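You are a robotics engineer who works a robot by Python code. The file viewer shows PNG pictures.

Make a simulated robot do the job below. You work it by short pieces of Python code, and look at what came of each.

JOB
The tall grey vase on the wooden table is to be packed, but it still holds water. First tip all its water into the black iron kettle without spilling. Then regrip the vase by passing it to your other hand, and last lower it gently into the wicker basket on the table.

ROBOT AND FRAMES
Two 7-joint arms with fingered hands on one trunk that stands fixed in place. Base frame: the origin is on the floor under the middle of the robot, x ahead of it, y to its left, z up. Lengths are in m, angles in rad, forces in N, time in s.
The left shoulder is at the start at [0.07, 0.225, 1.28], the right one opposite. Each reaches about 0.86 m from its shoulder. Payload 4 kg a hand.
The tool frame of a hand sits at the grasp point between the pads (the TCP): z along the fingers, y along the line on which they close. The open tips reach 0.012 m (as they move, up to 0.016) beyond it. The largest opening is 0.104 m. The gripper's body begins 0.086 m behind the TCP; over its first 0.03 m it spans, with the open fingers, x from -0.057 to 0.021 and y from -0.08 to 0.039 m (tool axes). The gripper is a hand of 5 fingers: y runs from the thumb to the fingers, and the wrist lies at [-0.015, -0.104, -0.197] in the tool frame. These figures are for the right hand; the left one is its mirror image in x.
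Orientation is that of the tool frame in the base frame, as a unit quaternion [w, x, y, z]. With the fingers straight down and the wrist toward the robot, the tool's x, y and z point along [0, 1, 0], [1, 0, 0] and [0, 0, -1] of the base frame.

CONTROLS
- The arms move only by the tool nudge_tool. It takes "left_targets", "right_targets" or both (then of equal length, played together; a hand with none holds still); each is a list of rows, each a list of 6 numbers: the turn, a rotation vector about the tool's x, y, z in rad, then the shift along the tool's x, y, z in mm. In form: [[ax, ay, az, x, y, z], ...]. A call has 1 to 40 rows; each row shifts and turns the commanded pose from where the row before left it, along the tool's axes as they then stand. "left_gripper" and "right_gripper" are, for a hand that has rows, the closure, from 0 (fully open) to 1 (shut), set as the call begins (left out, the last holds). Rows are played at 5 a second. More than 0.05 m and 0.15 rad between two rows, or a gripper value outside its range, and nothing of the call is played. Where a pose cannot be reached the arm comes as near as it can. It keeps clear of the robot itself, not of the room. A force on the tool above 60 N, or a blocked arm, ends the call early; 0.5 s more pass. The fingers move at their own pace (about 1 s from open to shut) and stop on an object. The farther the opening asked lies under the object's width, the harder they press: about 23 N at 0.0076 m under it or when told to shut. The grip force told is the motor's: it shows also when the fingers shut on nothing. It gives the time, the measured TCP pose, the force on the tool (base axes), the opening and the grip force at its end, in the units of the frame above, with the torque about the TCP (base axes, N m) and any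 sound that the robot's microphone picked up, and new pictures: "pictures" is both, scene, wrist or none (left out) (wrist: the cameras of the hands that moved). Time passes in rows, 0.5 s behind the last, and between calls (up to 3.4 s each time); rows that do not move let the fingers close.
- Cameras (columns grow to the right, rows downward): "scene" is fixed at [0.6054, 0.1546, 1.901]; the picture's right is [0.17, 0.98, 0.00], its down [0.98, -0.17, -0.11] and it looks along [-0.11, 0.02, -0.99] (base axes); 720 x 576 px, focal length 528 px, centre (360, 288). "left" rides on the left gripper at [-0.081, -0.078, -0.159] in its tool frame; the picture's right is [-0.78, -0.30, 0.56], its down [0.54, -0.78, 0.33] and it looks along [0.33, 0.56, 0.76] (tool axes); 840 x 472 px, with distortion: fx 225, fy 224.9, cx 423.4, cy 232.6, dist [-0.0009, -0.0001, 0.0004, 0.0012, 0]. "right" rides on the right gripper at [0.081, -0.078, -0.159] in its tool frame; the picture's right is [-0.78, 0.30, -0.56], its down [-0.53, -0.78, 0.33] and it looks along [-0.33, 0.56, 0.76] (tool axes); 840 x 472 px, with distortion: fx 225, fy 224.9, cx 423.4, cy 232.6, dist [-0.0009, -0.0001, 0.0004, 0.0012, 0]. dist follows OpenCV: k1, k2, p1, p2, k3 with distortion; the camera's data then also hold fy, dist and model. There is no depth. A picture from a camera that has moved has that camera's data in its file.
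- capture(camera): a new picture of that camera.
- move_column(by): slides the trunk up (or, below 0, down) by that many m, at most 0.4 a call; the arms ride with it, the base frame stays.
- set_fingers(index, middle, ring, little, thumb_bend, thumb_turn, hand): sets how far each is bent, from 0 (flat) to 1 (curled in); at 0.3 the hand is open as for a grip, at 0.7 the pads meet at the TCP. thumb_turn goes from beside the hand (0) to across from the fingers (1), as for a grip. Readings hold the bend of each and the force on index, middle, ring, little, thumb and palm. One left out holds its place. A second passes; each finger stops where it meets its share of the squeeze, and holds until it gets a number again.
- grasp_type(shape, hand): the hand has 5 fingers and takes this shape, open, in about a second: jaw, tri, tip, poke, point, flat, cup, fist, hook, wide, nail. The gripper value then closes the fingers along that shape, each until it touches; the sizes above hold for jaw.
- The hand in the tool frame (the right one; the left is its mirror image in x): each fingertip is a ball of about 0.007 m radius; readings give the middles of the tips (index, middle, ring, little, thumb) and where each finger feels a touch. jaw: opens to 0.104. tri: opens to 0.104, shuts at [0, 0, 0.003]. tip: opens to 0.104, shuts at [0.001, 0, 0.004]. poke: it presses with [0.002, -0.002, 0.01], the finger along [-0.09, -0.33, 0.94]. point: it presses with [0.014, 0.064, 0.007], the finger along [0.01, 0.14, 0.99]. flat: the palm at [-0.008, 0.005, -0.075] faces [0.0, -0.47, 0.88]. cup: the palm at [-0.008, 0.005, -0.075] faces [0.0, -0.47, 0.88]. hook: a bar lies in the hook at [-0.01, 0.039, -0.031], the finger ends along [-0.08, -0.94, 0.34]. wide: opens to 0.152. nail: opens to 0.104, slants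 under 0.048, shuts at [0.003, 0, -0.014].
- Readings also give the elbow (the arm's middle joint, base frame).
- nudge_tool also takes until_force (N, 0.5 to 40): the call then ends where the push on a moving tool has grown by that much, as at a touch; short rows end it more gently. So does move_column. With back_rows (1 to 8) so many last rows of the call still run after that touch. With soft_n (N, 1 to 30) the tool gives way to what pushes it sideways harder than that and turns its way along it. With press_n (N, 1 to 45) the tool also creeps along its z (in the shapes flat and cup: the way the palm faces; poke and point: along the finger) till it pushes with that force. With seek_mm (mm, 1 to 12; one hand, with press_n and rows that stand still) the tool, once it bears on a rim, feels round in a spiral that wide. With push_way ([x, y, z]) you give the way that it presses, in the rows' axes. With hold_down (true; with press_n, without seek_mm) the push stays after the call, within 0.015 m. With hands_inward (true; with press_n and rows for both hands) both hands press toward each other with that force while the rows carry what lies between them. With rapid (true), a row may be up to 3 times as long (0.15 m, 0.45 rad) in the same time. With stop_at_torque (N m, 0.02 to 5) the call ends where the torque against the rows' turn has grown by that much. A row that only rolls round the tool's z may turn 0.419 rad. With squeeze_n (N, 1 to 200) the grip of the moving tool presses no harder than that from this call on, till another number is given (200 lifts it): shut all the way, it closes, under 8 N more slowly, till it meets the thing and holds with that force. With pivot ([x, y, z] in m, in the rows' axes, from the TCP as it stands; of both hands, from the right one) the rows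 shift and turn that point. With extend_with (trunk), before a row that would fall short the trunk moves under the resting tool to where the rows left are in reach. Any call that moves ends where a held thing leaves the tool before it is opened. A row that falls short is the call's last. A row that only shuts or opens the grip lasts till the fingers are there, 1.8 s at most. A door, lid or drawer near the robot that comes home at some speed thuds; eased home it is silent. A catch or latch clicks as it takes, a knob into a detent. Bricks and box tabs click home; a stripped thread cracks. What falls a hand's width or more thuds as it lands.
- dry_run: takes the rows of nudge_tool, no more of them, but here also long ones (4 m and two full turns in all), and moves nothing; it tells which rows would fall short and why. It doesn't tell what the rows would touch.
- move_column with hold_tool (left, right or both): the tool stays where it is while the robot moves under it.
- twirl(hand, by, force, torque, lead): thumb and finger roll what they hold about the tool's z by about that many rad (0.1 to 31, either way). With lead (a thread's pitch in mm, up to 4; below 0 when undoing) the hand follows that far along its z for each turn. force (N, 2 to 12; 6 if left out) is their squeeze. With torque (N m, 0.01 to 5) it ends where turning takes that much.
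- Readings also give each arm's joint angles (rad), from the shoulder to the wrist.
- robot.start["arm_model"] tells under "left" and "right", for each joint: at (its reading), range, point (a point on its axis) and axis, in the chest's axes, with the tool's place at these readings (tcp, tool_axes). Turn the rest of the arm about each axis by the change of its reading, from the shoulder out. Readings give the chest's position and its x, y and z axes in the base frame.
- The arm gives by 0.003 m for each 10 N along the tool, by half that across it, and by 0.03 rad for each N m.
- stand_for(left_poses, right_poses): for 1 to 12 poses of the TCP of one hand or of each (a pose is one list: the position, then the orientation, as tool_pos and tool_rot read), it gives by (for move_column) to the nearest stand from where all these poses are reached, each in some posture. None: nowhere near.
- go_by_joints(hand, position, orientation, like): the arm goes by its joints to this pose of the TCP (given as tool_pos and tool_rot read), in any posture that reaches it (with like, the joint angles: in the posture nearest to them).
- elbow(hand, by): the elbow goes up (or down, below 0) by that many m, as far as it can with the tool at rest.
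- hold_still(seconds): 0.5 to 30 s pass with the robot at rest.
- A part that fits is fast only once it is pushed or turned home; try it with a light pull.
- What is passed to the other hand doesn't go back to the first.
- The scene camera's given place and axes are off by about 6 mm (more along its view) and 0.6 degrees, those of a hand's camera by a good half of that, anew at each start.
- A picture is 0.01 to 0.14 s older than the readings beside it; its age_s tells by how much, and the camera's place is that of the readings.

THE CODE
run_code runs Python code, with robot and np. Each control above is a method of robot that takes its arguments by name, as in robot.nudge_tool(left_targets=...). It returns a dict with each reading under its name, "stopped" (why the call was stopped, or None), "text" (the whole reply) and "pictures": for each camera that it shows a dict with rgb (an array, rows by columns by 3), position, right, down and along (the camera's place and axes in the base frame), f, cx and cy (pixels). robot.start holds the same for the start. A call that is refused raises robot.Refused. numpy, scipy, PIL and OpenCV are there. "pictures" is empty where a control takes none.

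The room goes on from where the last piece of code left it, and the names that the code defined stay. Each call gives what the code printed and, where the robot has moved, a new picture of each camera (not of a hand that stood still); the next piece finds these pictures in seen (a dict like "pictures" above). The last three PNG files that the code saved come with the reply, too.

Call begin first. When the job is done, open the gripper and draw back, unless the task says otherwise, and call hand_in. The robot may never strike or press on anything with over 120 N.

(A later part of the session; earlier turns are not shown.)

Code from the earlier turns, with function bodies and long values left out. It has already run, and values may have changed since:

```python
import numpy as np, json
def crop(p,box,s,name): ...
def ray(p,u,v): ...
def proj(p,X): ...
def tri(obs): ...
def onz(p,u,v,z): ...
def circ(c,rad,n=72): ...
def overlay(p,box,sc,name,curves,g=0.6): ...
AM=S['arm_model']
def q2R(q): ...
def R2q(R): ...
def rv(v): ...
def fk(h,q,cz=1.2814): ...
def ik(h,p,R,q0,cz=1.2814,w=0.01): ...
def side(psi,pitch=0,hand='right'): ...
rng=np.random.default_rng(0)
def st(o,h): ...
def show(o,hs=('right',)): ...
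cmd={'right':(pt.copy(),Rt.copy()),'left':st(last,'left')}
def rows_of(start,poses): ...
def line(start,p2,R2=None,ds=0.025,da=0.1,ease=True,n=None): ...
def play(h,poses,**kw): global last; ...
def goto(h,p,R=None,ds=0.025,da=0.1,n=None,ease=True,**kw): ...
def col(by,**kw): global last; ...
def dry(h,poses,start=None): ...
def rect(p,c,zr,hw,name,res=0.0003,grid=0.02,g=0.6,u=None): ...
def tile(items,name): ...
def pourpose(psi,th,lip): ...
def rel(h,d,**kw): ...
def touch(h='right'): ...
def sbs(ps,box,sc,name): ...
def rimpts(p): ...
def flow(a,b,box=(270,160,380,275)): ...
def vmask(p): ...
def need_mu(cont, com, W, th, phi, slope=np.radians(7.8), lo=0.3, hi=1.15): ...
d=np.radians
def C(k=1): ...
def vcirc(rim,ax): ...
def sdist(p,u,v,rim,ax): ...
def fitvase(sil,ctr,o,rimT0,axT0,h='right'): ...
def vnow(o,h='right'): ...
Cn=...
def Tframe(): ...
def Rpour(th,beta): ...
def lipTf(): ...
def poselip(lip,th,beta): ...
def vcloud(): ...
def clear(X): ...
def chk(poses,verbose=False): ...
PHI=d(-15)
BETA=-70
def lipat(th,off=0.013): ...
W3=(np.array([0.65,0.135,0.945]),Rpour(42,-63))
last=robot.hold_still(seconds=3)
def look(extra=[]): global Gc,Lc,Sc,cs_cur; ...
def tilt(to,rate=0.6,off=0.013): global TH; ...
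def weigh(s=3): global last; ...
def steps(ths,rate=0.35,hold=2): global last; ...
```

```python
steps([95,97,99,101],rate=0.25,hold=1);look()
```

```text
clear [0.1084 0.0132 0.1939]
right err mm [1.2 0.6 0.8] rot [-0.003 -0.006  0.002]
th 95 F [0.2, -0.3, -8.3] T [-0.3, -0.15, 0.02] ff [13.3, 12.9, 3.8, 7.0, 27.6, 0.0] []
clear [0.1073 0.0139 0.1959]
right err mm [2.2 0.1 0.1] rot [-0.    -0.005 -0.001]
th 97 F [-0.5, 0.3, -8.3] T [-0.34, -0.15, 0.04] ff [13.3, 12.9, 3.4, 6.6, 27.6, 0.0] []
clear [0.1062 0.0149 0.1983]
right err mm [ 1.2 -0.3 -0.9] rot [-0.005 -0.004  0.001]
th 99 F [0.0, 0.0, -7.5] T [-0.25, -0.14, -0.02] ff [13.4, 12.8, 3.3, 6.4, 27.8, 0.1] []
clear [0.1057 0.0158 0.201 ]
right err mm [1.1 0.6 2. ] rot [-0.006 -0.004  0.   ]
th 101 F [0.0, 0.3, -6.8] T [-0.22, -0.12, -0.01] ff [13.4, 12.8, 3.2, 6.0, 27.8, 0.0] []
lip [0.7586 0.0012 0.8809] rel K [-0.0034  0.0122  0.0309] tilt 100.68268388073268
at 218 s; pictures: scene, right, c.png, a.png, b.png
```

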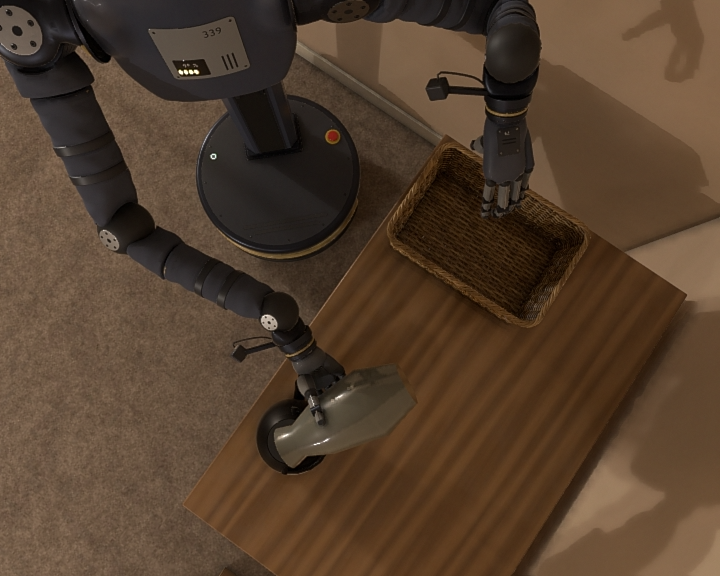

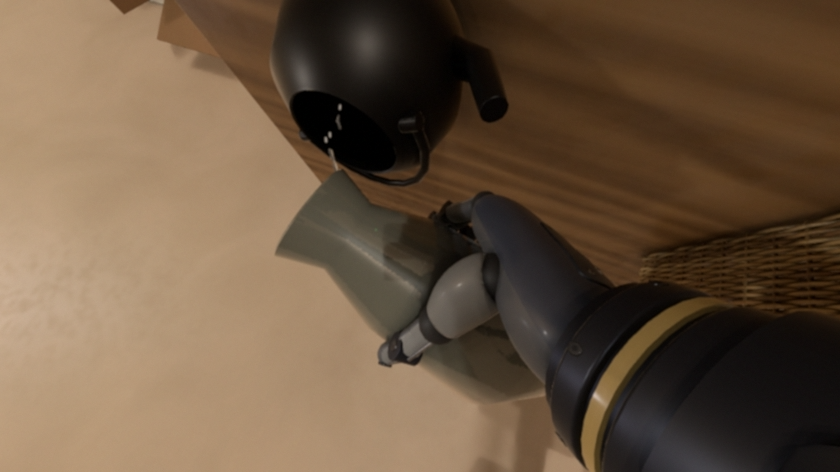

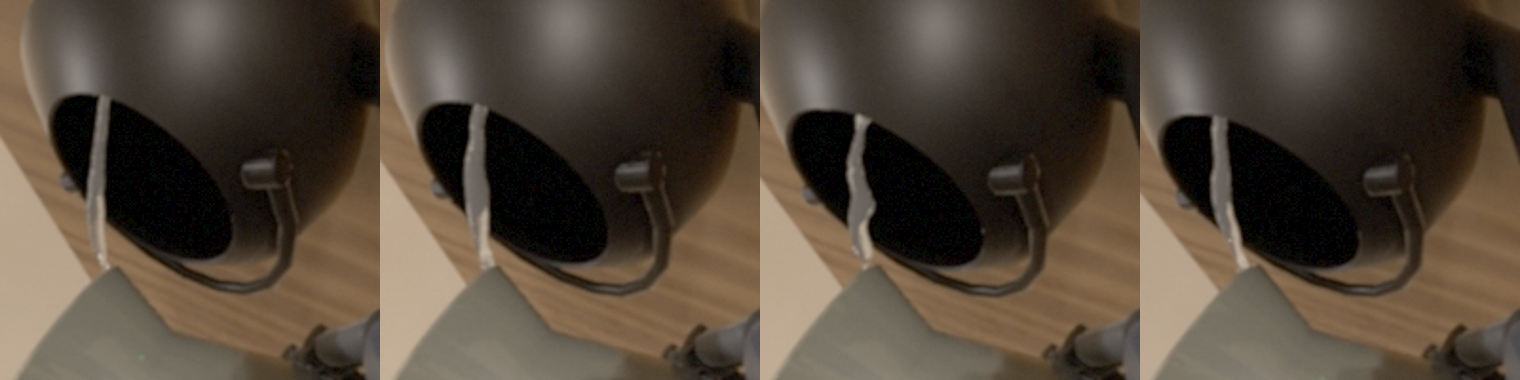

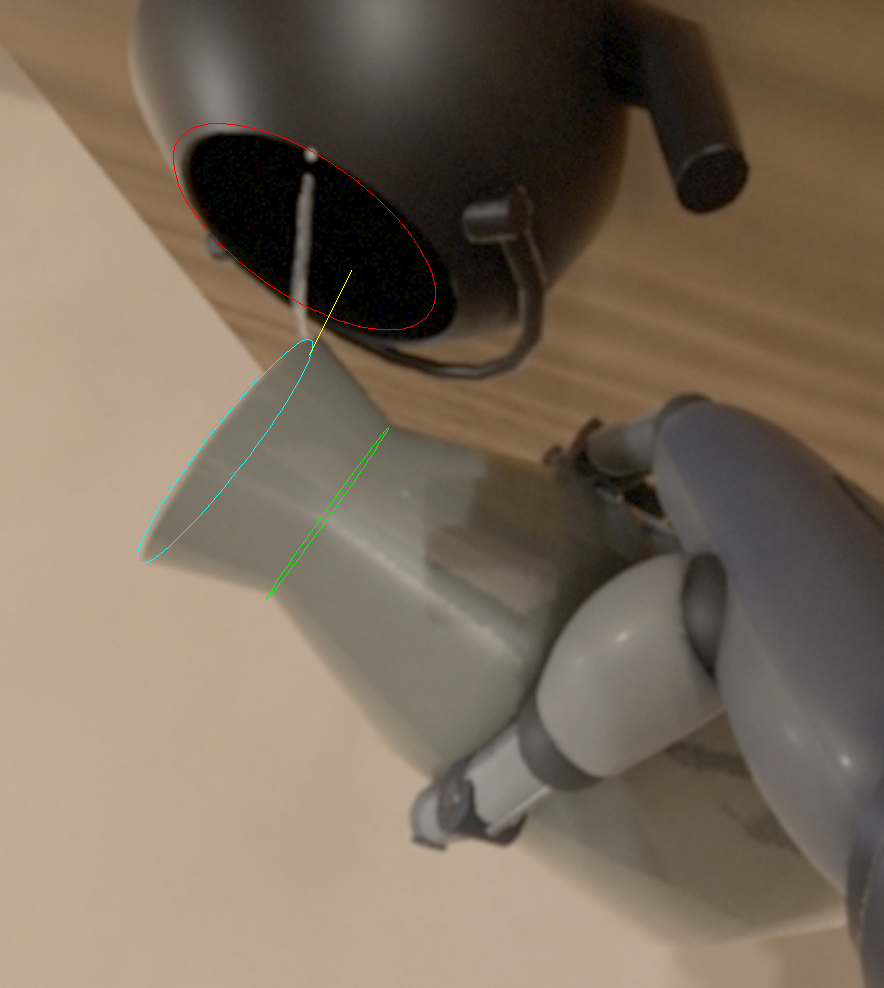

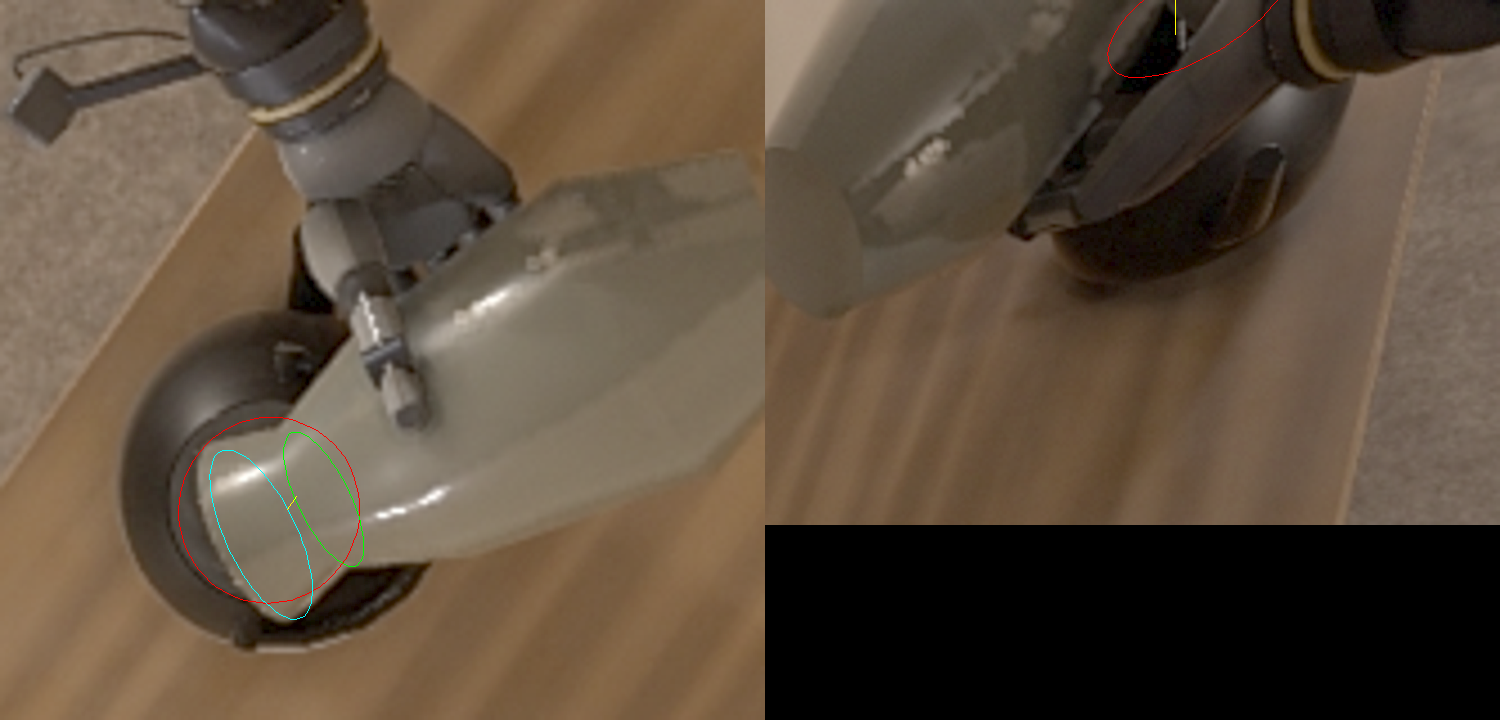

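```python
steps([104,108,113,118],rate=0.3,hold=1.5);look()
```

```text
clear [0.1068 0.017  0.2045]
right err mm [-0.1 -0.4  1.2] rot [ 0.001 -0.004 -0.002]
th 104 F [-0.2, -0.2, -5.9] T [-0.23, -0.08, -0.02] ff [13.4, 12.6, 3.1, 5.8, 28.1, 0.1] []
clear [0.1095 0.019  0.2108]
right err mm [ 0.1 -0.3  1.4] rot [0.005 0.    0.006]
th 108 F [0.4, -0.4, -5.8] T [-0.22, -0.12, 0.01] ff [13.5, 12.6, 3.1, 5.5, 28.3, 0.0] []
clear [0.1133 0.0218 0.2203]
right err mm [ 1.5 -1.2  1.7] rot [-0.003 -0.006 -0.003]
th 113 F [0.1, 0.4, -6.0] T [-0.2, -0.08, -0.03] ff [13.7, 12.9, 3.1, 5.3, 28.3, 0.0] []
clear [0.1199 0.0218 0.2347]
right err mm [ 0.6 -0.8  0.7] rot [-0.003 -0.007  0.001]
th 118 F [-0.1, -0.3, -5.9] T [-0.19, -0.07, 0.0] ff [13.6, 12.8, 3.2, 5.1, 28.4, 0.0] []
lip [0.7586 0.0005 0.874 ] rel K [-0.0034  0.0115  0.024 ] tilt 117.7016062080571
at 242 s; pictures: scene, right, c.png, a.png, b.png
```

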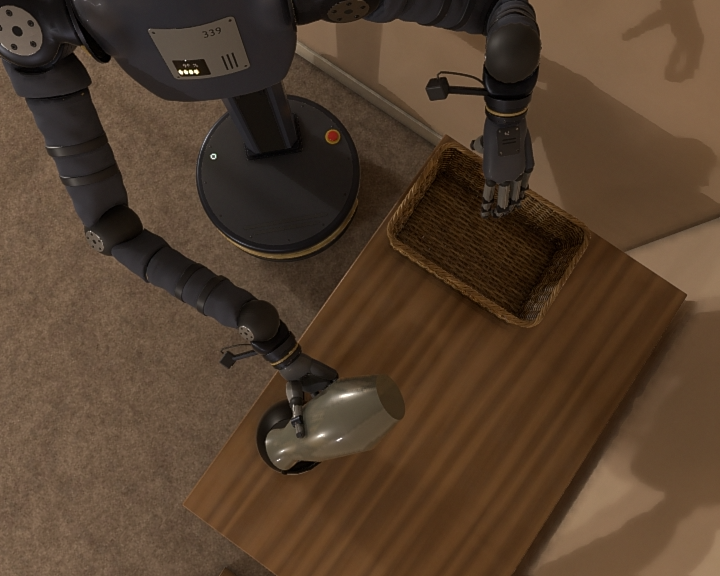

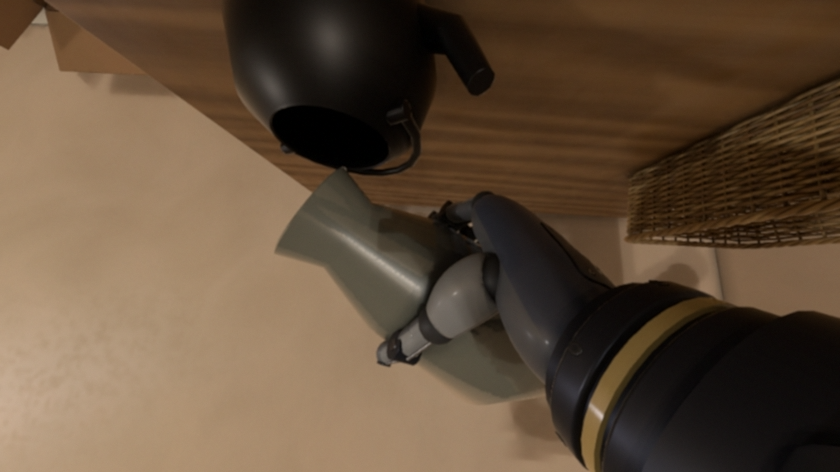

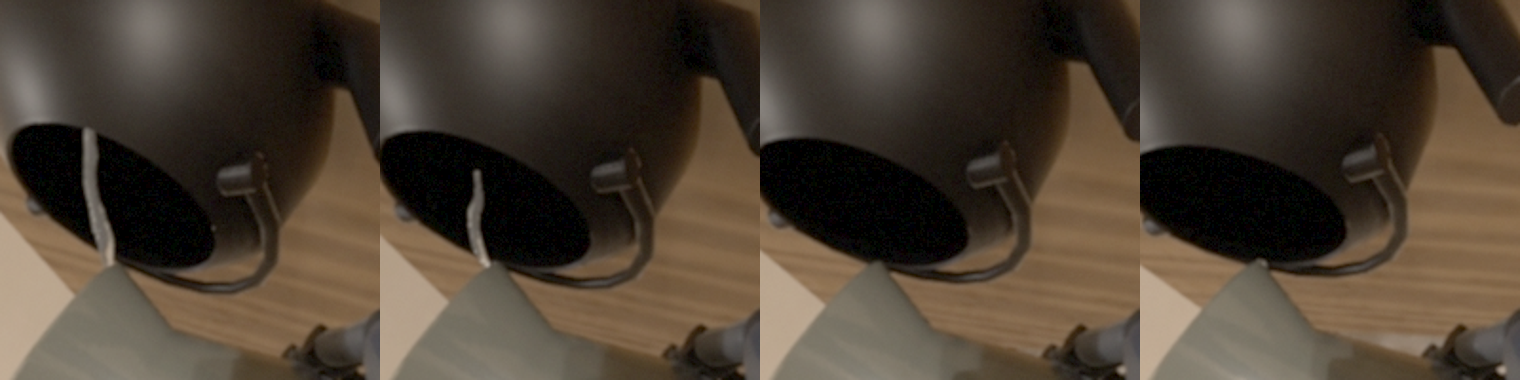

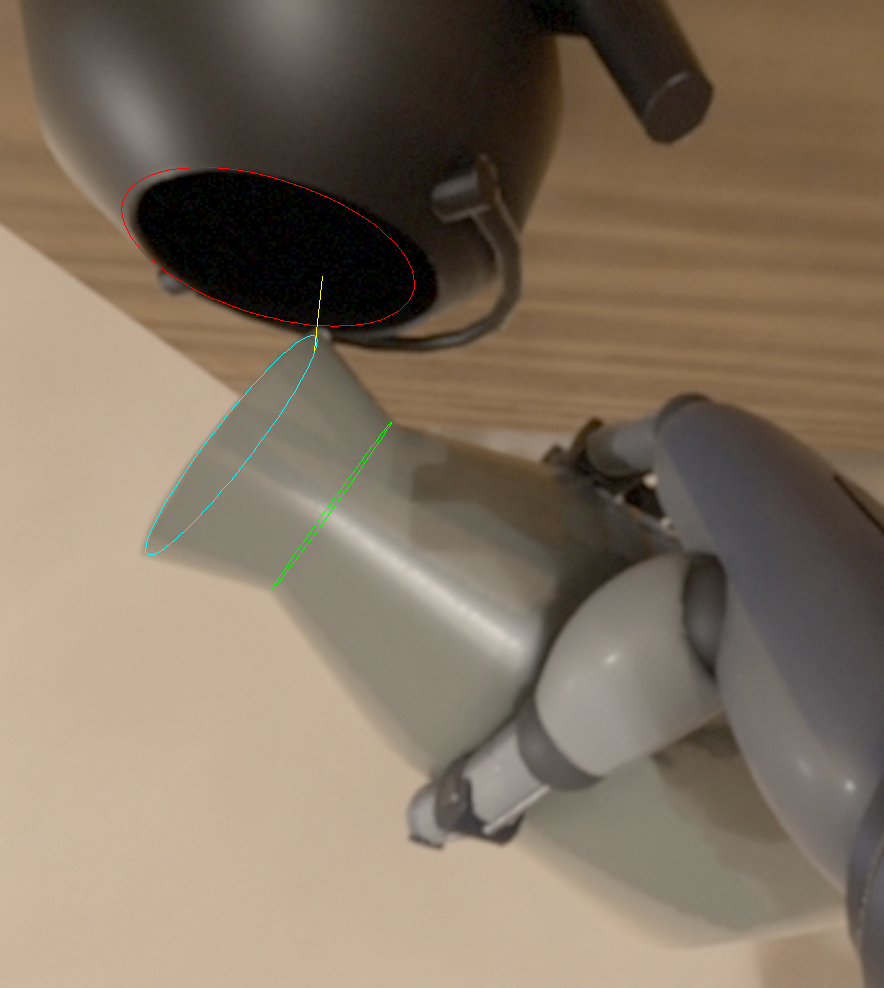

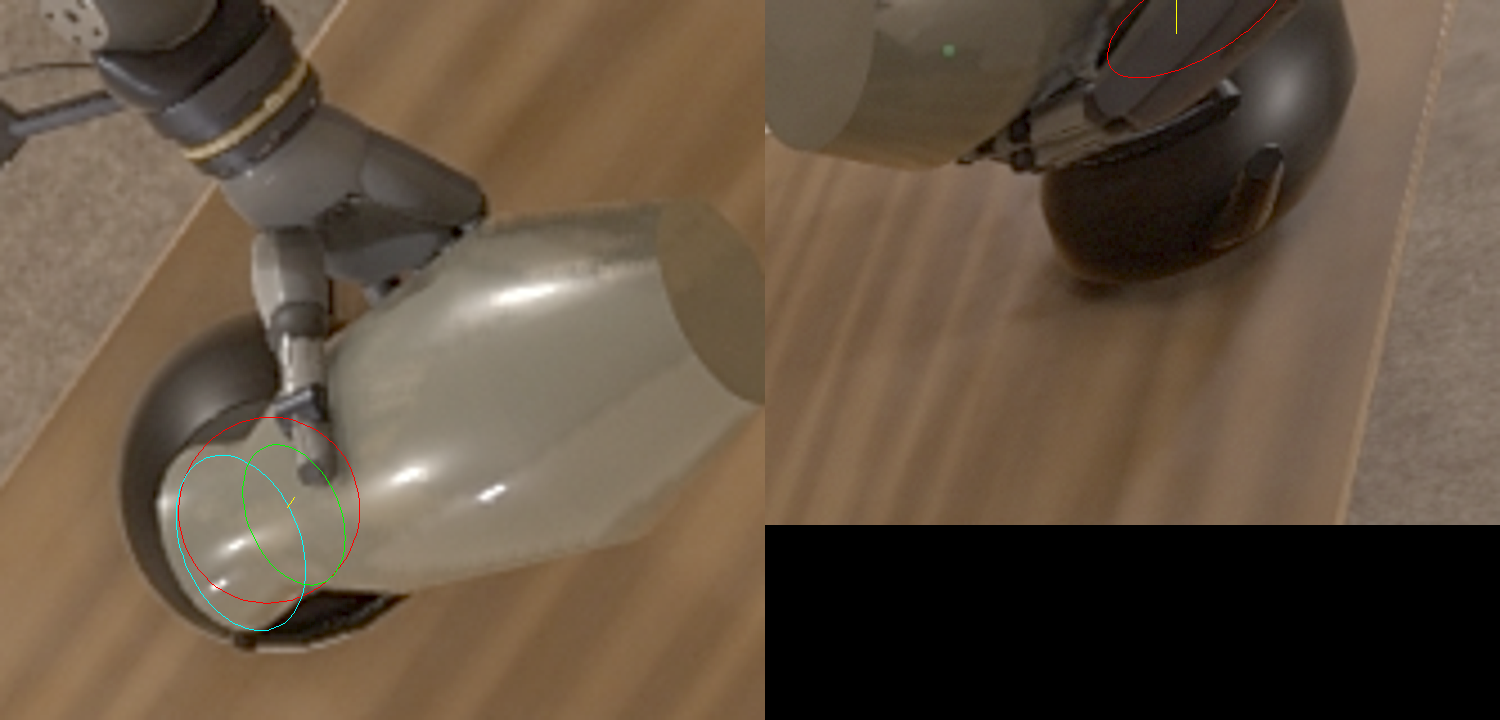

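```python
steps([124,130,135],rate=0.5,hold=3);weigh(10);look()
```

```text
clear [0.1279 0.0216 0.2521]
right err mm [-0.3 -1.2  1.4] rot [-0.    -0.003 -0.002]
th 124 F [0.8, -0.4, -5.9] T [-0.16, -0.08, -0.02] ff [13.8, 12.8, 3.0, 5.0, 28.6, 0.0] []
clear [0.1294 0.0214 0.2705]
right err mm [-0.6 -0.6 -0.2] rot [ 0.001 -0.009  0.   ]
th 130 F [-0.5, -0.1, -6.9] T [-0.17, -0.07, -0.02] ff [13.8, 12.5, 2.9, 4.6, 28.5, 0.0] []
clear [0.1293 0.0213 0.2828]
right err mm [-2.1 -0.6 -0.3] rot [-0.009 -0.009 -0.006]
th 135 F [-0.4, 1.3, -6.4] T [-0.18, -0.06, -0.01] ff [13.8, 12.6, 2.9, 4.4, 28.4, 0.0] []
th 135 F [-1.0, 0.3, -6.4] T [-0.16, -0.04, -0.02] ff [13.8, 12.6, 2.8, 4.3, 28.5, 0.1] []
lip [ 0.7561 -0.0007  0.8736] rel K [-0.0059  0.0103  0.0236] tilt 134.5085650795435
at 269 s; pictures: scene, right, c.png, a.png, b.png
```

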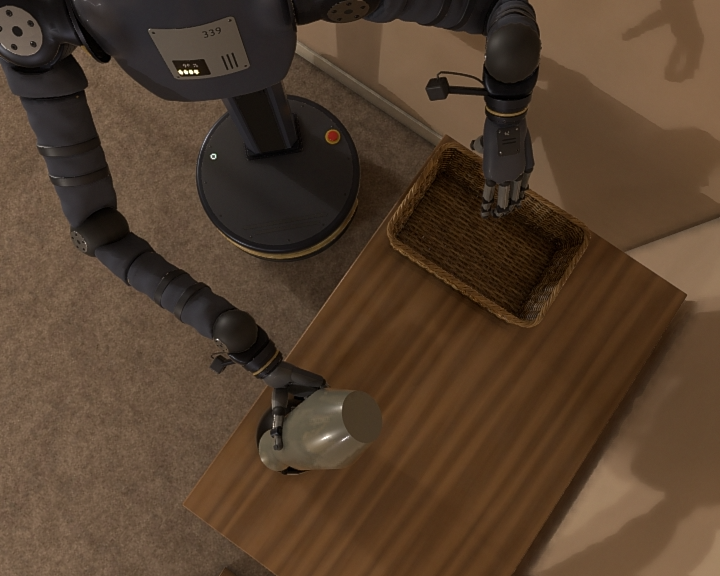

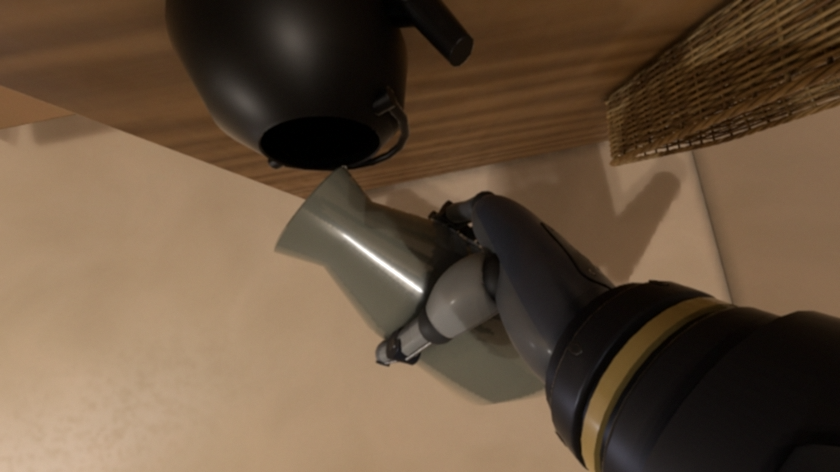

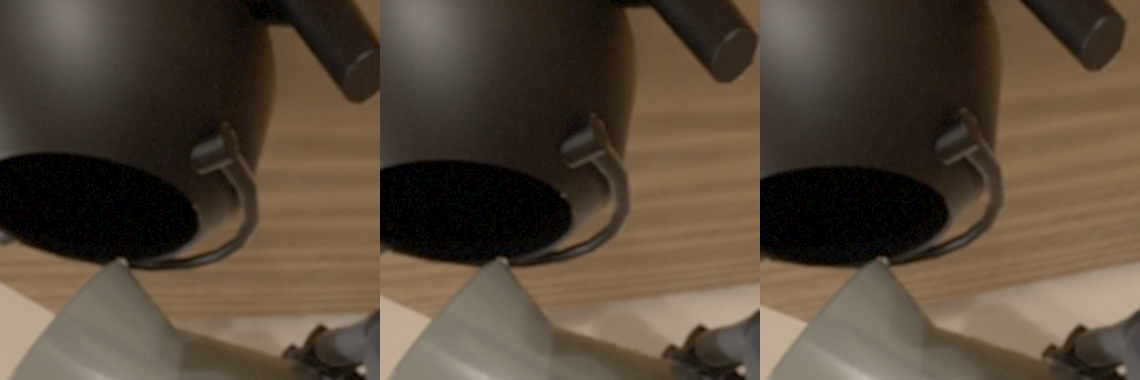

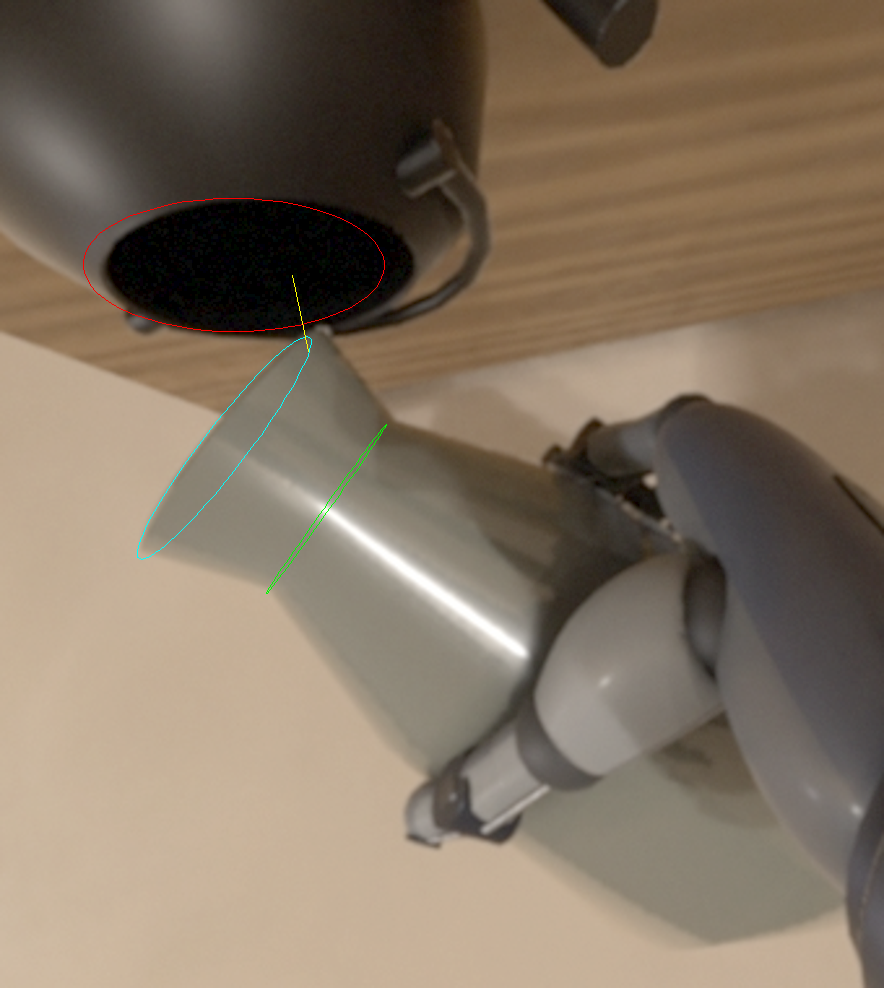

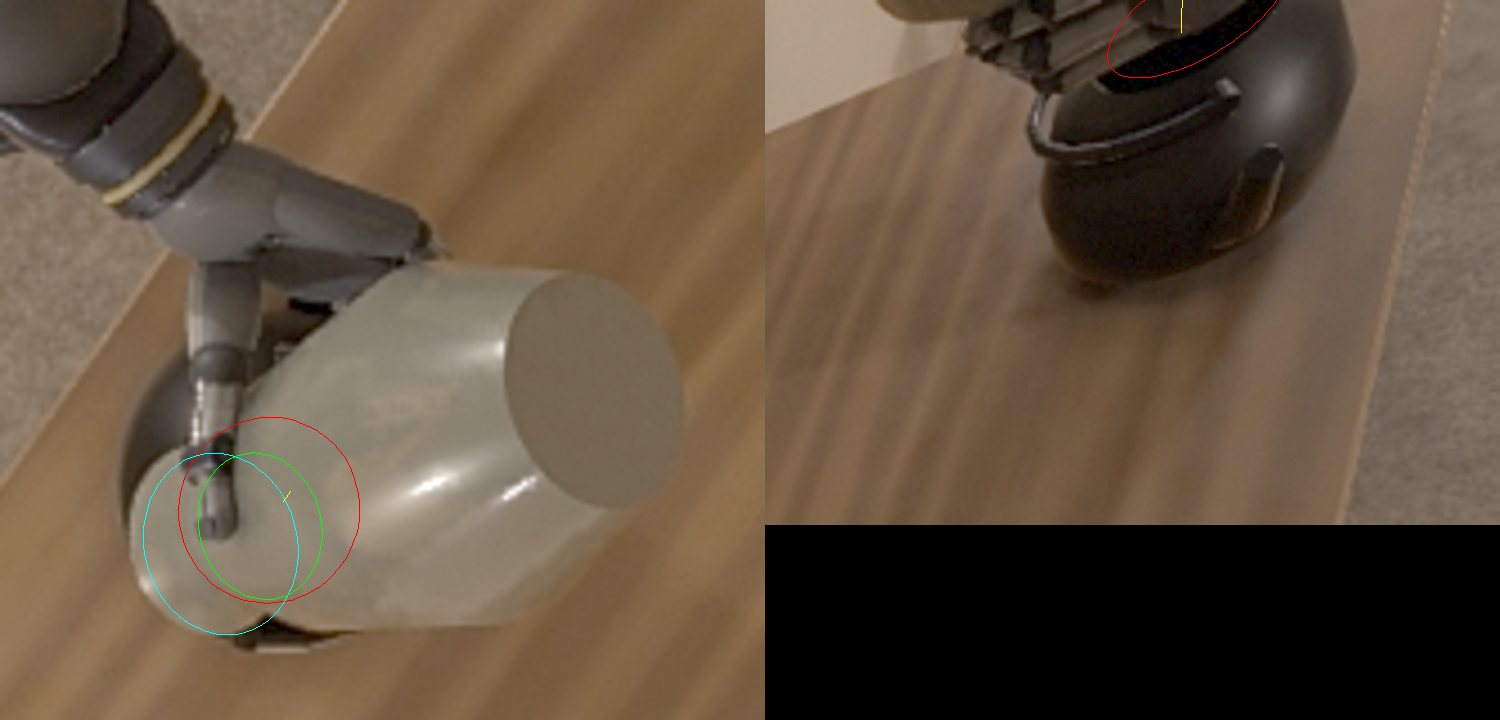

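```python
ps=[poselip(lipat(t,0.008)+[0,0,0.012*min(1,(135-t)/20)],t,BETA) for t in 135-80*(lambda a:a*a*(3-2*a))(np.linspace(0,1,41)[1:])]
print(chk(ps));play('right',ps);touch()
ps=line(cmd['right'],W3[0]+[0,0,0.01],W3[1],ds=0.007,da=0.03);print(chk(ps));play('right',ps);touch()
HP=np.array([0.54,0.13,0.94]);HR=Rpour(0,-42)
ps=line(cmd['right'],HP,HR,ds=0.007,da=0.03);print(chk(ps),len(ps));dry('right',ps[::4]);play('right',ps);touch();show(last)
print(vnow(last),HR[:,2])
```

```text
[0.0909 0.0178 0.1902]
right err mm [-1.2 -0.7  0.3] rot [-0.002 -0.006  0.   ]
  ff [12.8, 12.8, 3.6, 6.1, 29.1, 0.0] touch [[0.0058, 0.0442, 0.0027], [-0.011, 0.0475, 0.0044], [-0.0291, 0.0488, 0.0023], [-0.0481, 0.0467, -0.0226], [0.0015, -0.0524, -0.0255]] F [0.2, 0.4, -5.9] T [-0.23, -0.08, 0.0] open 0.0996 grip 32.7 bend [0.37, 0.36, 0.34, 0.32, 0.38, 0.97]
[0.0777 0.0198 0.1235]
right err mm [ 0.9 -2.1  0.2] rot [-0.003 -0.005 -0.006]
  ff [12.5, 12.8, 3.5, 6.0, 29.3, 0.0] touch [[0.0052, 0.0457, 0.0025], [-0.0109, 0.0472, 0.0037], [-0.0289, 0.0488, 0.0012], [-0.0477, 0.0467, -0.0227], [0.0016, -0.0527, -0.0263]] F [0.3, -0.3, -5.2] T [-0.21, -0.09, 0.01] open 0.0996 grip 31.7 bend [0.37, 0.36, 0.34, 0.32, 0.38, 0.97]
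[0.0461 0.069  0.1093] 41
every row is in reach
right fingertips at the last pose, as now bent (base frame): [[0.586, 0.111, 0.947], [0.589, 0.11, 0.931], [0.59, 0.106, 0.913], [0.584, 0.09, 0.893], [0.482, 0.158, 0.936]]
right err mm [ 2.2 -0.9  0.3] rot [-0.004 -0.008 -0.009]
  ff [11.6, 11.9, 2.9, 4.4, 29.8, 0.0] touch [[0.0051, 0.0457, 0.0036], [-0.0125, 0.0471, 0.0039], [-0.0288, 0.0475, 0.0021], [-0.0487, 0.0473, -0.0223], [0.0005, -0.0524, -0.0267]] F [0.3, 0.0, -5.6] T [-0.01, -0.05, 0.01] open 0.0994 grip 30.2 bend [0.37, 0.36, 0.35, 0.32, 0.38, 0.97]
t 291.7 stopped None chest [0.001, -0.0004, 1.1911] sound None
  right pos [0.5422, 0.1291, 0.9403] rot [-0.356, 0.585, 0.378, 0.624] F [0.3, 0.0, -5.6] T [-0.01, -0.05, 0.01]
   open 0.0994 grip 30.2 ff [11.6, 11.9, 2.9, 4.4, 29.8, 0.0] q [1.038, 0.253, -1.857, 1.667, -0.789, -1.185, -2.793] el [0.3443, -0.2855, 1.0223]
(array([0.5365, 0.1327, 1.039 ]), array([-0.0078,  0.0041,  1.    ])) [0.4524 0.8913 0.031 ]
at 292 s; pictures: scene, right
```

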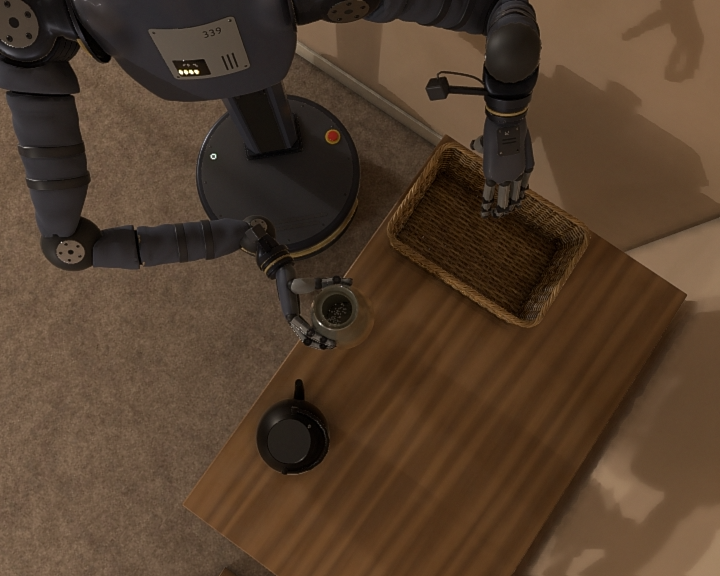

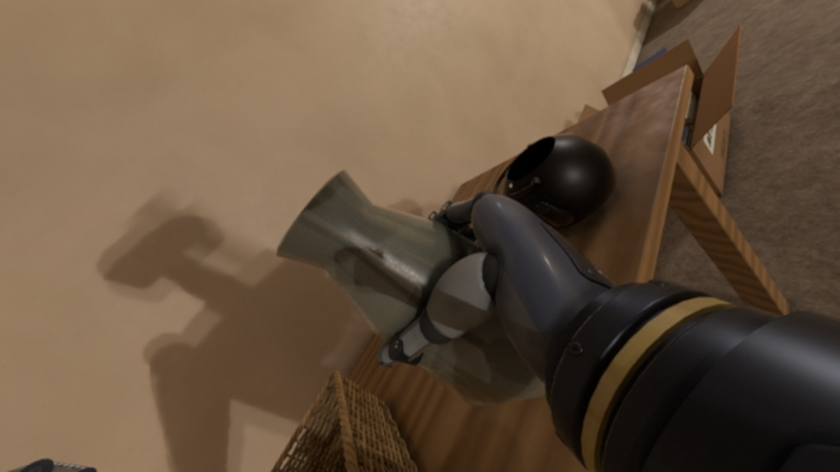

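```python
crop(seen['scene'],(230,260,410,490),5,'a.png')
rimW,axW=vnow(last)
NK=rimW-0.023*axW
def sideL(psi,pitch=0):return side(psi,pitch,'left')
rgl=np.array(AM['left']['range'])
ql0=np.array(last['left_joint angles']);print(ql0)
for cz in [1.19,1.28]:
    print('cz',cz)
    for k in range(10):
        q,e=ik('left',NK,sideL(-55),rng.uniform(rgl[:,0],rgl[:,1])*0.7,cz,w=0.002)
        if e<0.01: print(q.round(2),fk('left',q,cz)[2][3])
```

```text
[-0.143  1.     0.773  2.37   1.225 -1.78   0.356]
cz 1.19
[-0.02 -0.4   0.29  2.19  0.77 -0.91  0.58] [0.0829 0.1012 0.8839]
[-0.03 -0.38  0.28  2.19  0.77 -0.9   0.59] [0.0813 0.1062 0.8818]
[-0.06  0.34 -0.18  2.19  0.22 -0.47  1.7 ] [0.0705 0.3331 0.8778]
[ 0.38  0.96 -0.89  2.19  2.47  0.68 -0.03] [0.1565 0.4862 1.0073]
[-0.06 -0.24  0.18  2.19 -2.41  0.79 -2.4 ] [0.0702 0.1495 0.8683]
[ 0.06  0.68 -0.44  2.19  2.8   0.5  -0.63] [0.104  0.4257 0.9299]
[-0.05  0.39 -0.2   2.19  0.16 -0.46  1.8 ] [0.0733 0.3455 0.8824]
[ 0.05  0.66 -0.42  2.19 -0.3  -0.49  2.46] [0.1006 0.4196 0.9249]
cz 1.28
[-0.16  0.26 -0.16  1.97  0.55 -0.2   1.26] [0.0384 0.3063 0.9613]
[-0.14  0.36 -0.24  1.97  0.07 -0.17  1.8 ] [0.0459 0.3353 0.9695]
[-0.15  0.31 -0.2   1.97  0.35 -0.18  1.49] [0.0417 0.3204 0.965 ]
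[-0.15  0.32 -0.21  1.97 -2.86  0.17 -1.57] [0.0428 0.3244 0.9661]
[-0.09  0.51 -0.38  1.97 -0.66 -0.22  2.66] [0.063  0.3781 0.9874]
[-0.17  0.21 -0.13  1.97 -2.43  0.23 -2.08] [0.0357 0.2918 0.9582]
[ 0.17  0.81 -0.81  1.97  2.06  0.54  0.21] [0.1246 0.4548 1.0492]
[-0.17  0.23 -0.14  1.97  0.67 -0.22  1.11] [0.0364 0.2958 0.959 ]
[ 0.5   0.94 -1.24  1.97  2.06  0.77  0.41] [0.1763 0.4804 1.0997]
at 292 s; pictures: a.png
```

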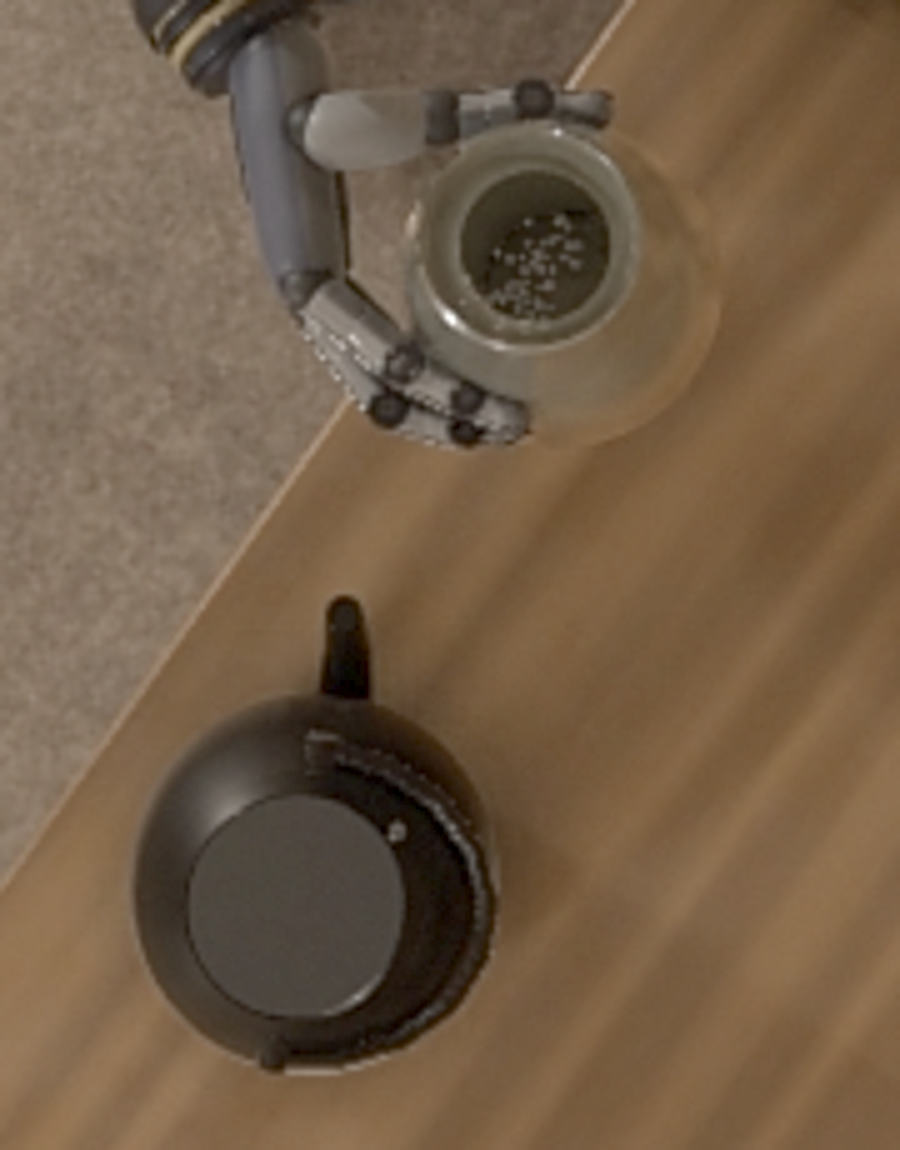

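```python
Sbefore=seen['scene']
def lip2(t):
    return lipat(t,0.006)+[0,0,0.008]
plan=[(W3[0]+[0,0,0.01],W3[1])]+[poselip(lip2(t),t,BETA) for t in range(55,161,5)]
chk(plan,True)
o=dry('right',plan)
print([round(need_mu(Cn,-0.04,6,d(th),PHI,lo=0.5,hi=1.2),2) for th in [0,120,135,150,160]])
```

```text
[[0.0777 0.0727 0.1235]
 [0.0869 0.0152 0.2027]
 [0.0921 0.0161 0.197 ]
 [0.0983 0.016  0.1931]
 [0.1008 0.0172 0.1914]
 [0.1034 0.0174 0.1913]
 [0.1096 0.02   0.193 ]
 [0.1143 0.0197 0.1956]
 [0.1176 0.0166 0.1992]
 [0.1164 0.0138 0.2039]
 [0.1137 0.0133 0.2105]
 [0.1182 0.0183 0.2212]
 [0.1229 0.0231 0.2337]
 [0.1305 0.0299 0.2495]
 [0.1377 0.0297 0.2668]
 [0.1376 0.0296 0.2802]
 [0.1374 0.0294 0.2902]
 [0.1373 0.0293 0.3001]
 [0.1374 0.0294 0.311 ]
 [0.1374 0.0294 0.3225]
 [0.1375 0.0295 0.3346]
 [0.1376 0.0296 0.3471]
 [0.1377 0.0297 0.3582]]
every row is in reach
right fingertips at the last pose, as now bent (base frame): [[0.762, 0.043, 0.96], [0.76, 0.051, 0.975], [0.754, 0.059, 0.991], [0.735, 0.065, 1.007], [0.762, -0.061, 1.008]]
[0.42, 0.25, 0.32, 0.4, 0.46]
at 296 s; pictures: scene
```

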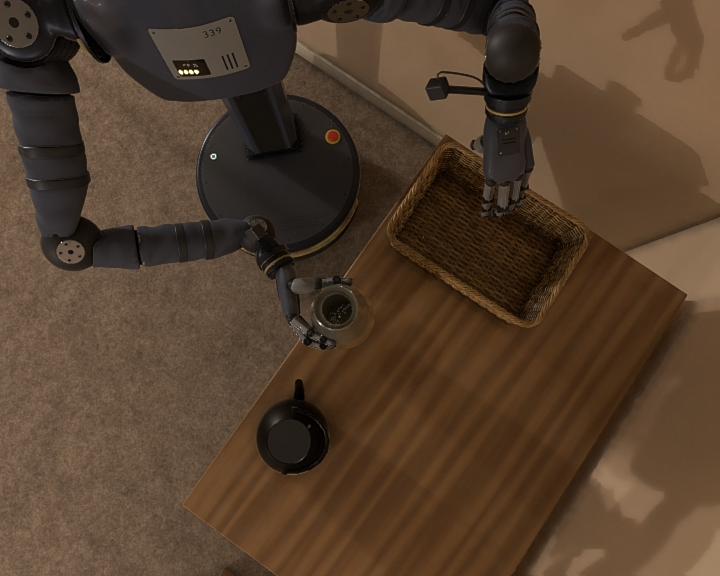

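```python
Sbefore2=seen['scene']
ps=line(cmd['right'],W3[0]+[0,0,0.01],W3[1],ds=0.0075,da=0.032);print(chk(ps),len(ps));play('right',ps)
ps=line(cmd['right'],*poselip(lip2(55),55,BETA),ds=0.006,da=0.03);print(chk(ps),len(ps));play('right',ps);touch()
def sweep(a,b,n,f=lip2):
    s=np.linspace(0,1,n+1)[1:];s=s*s*(3-2*s)
    ps=[poselip(f(t),t,BETA) for t in a+(b-a)*s];print(chk(ps));play('right',ps)
ims=[]
sweep(55,100,36);TH=100;weigh(1)
for a,b in [(100,110),(110,120),(120,133),(133,145)]:
    if last['stopped']:break
    sweep(a,b,14);TH=b;ims.append(robot.capture(camera='right')['pictures']['right']);weigh(3)
sbs(ims,(250,60,450,230),1.9,'c.png')
weigh(30);look()
```

```text
[0.0461 0.069  0.1094] 39
right err mm [ 1.7 -1.3 -0.1] rot [ 0.002 -0.007 -0.001]
[0.0778 0.0152 0.1239] 23
right err mm [ 1.4 -0.6  0.1] rot [ 0.    -0.006 -0.001]
  ff [11.8, 12.5, 3.3, 5.6, 27.4, 0.1] touch [[0.0059, 0.0452, 0.0032], [-0.0111, 0.0461, 0.0044], [-0.0288, 0.049, 0.0024], [-0.0478, 0.0476, -0.0227], [0.0001, -0.0516, -0.0262]] F [0.1, -0.5, -6.8] T [-0.19, -0.08, 0.0] open 0.0996 grip 30.7 bend [0.37, 0.36, 0.34, 0.32, 0.38, 0.97]
[0.087  0.0133 0.1911]
right err mm [2.  0.1 0.1] rot [-0.004 -0.006 -0.003]
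th 100 F [-0.4, 0.0, -4.8] T [-0.25, -0.08, 0.04] ff [12.2, 12.7, 3.5, 4.8, 26.6, 0.0] []
[0.1138 0.0134 0.2107]
right err mm [ 0.7 -1.5  1.5] rot [-0.01  -0.009 -0.005]
th 110 F [-0.3, 0.2, -7.1] T [-0.21, -0.09, 0.0] ff [12.3, 12.9, 3.3, 4.5, 26.6, 0.1] []
[0.1231 0.0233 0.2342]
right err mm [-0.3 -0.8  0.6] rot [-0.008 -0.008 -0.008]
th 120 F [0.0, -0.8, -6.1] T [-0.2, -0.09, 0.0] ff [12.6, 12.8, 3.1, 4.1, 26.4, 0.1] []
[0.1373 0.0293 0.2675]
right err mm [-0.2  0.1 -0.3] rot [-0.003 -0.008 -0.007]
th 133 F [0.2, 0.3, -5.5] T [-0.15, -0.07, -0.05] ff [12.6, 12.5, 2.9, 3.6, 26.6, 0.0] []
[0.1373 0.0293 0.2964]
right err mm [ 0.8 -2.3  1.3] rot [-0.006 -0.01  -0.008]
th 145 F [0.4, 1.2, -6.0] T [-0.08, -0.04, -0.01] ff [12.6, 12.2, 2.8, 3.2, 26.7, 0.1] []
th 145 F [-0.8, -0.9, -5.2] T [-0.11, -0.05, -0.03] ff [12.5, 12.3, 2.8, 3.2, 26.5, 0.1] []
lip [ 0.7615 -0.0083  0.8813] rel K [-0.0005  0.0027  0.0313] tilt 144.47953121446798
at 377 s; pictures: scene, right, c.png, a.png, b.png
```

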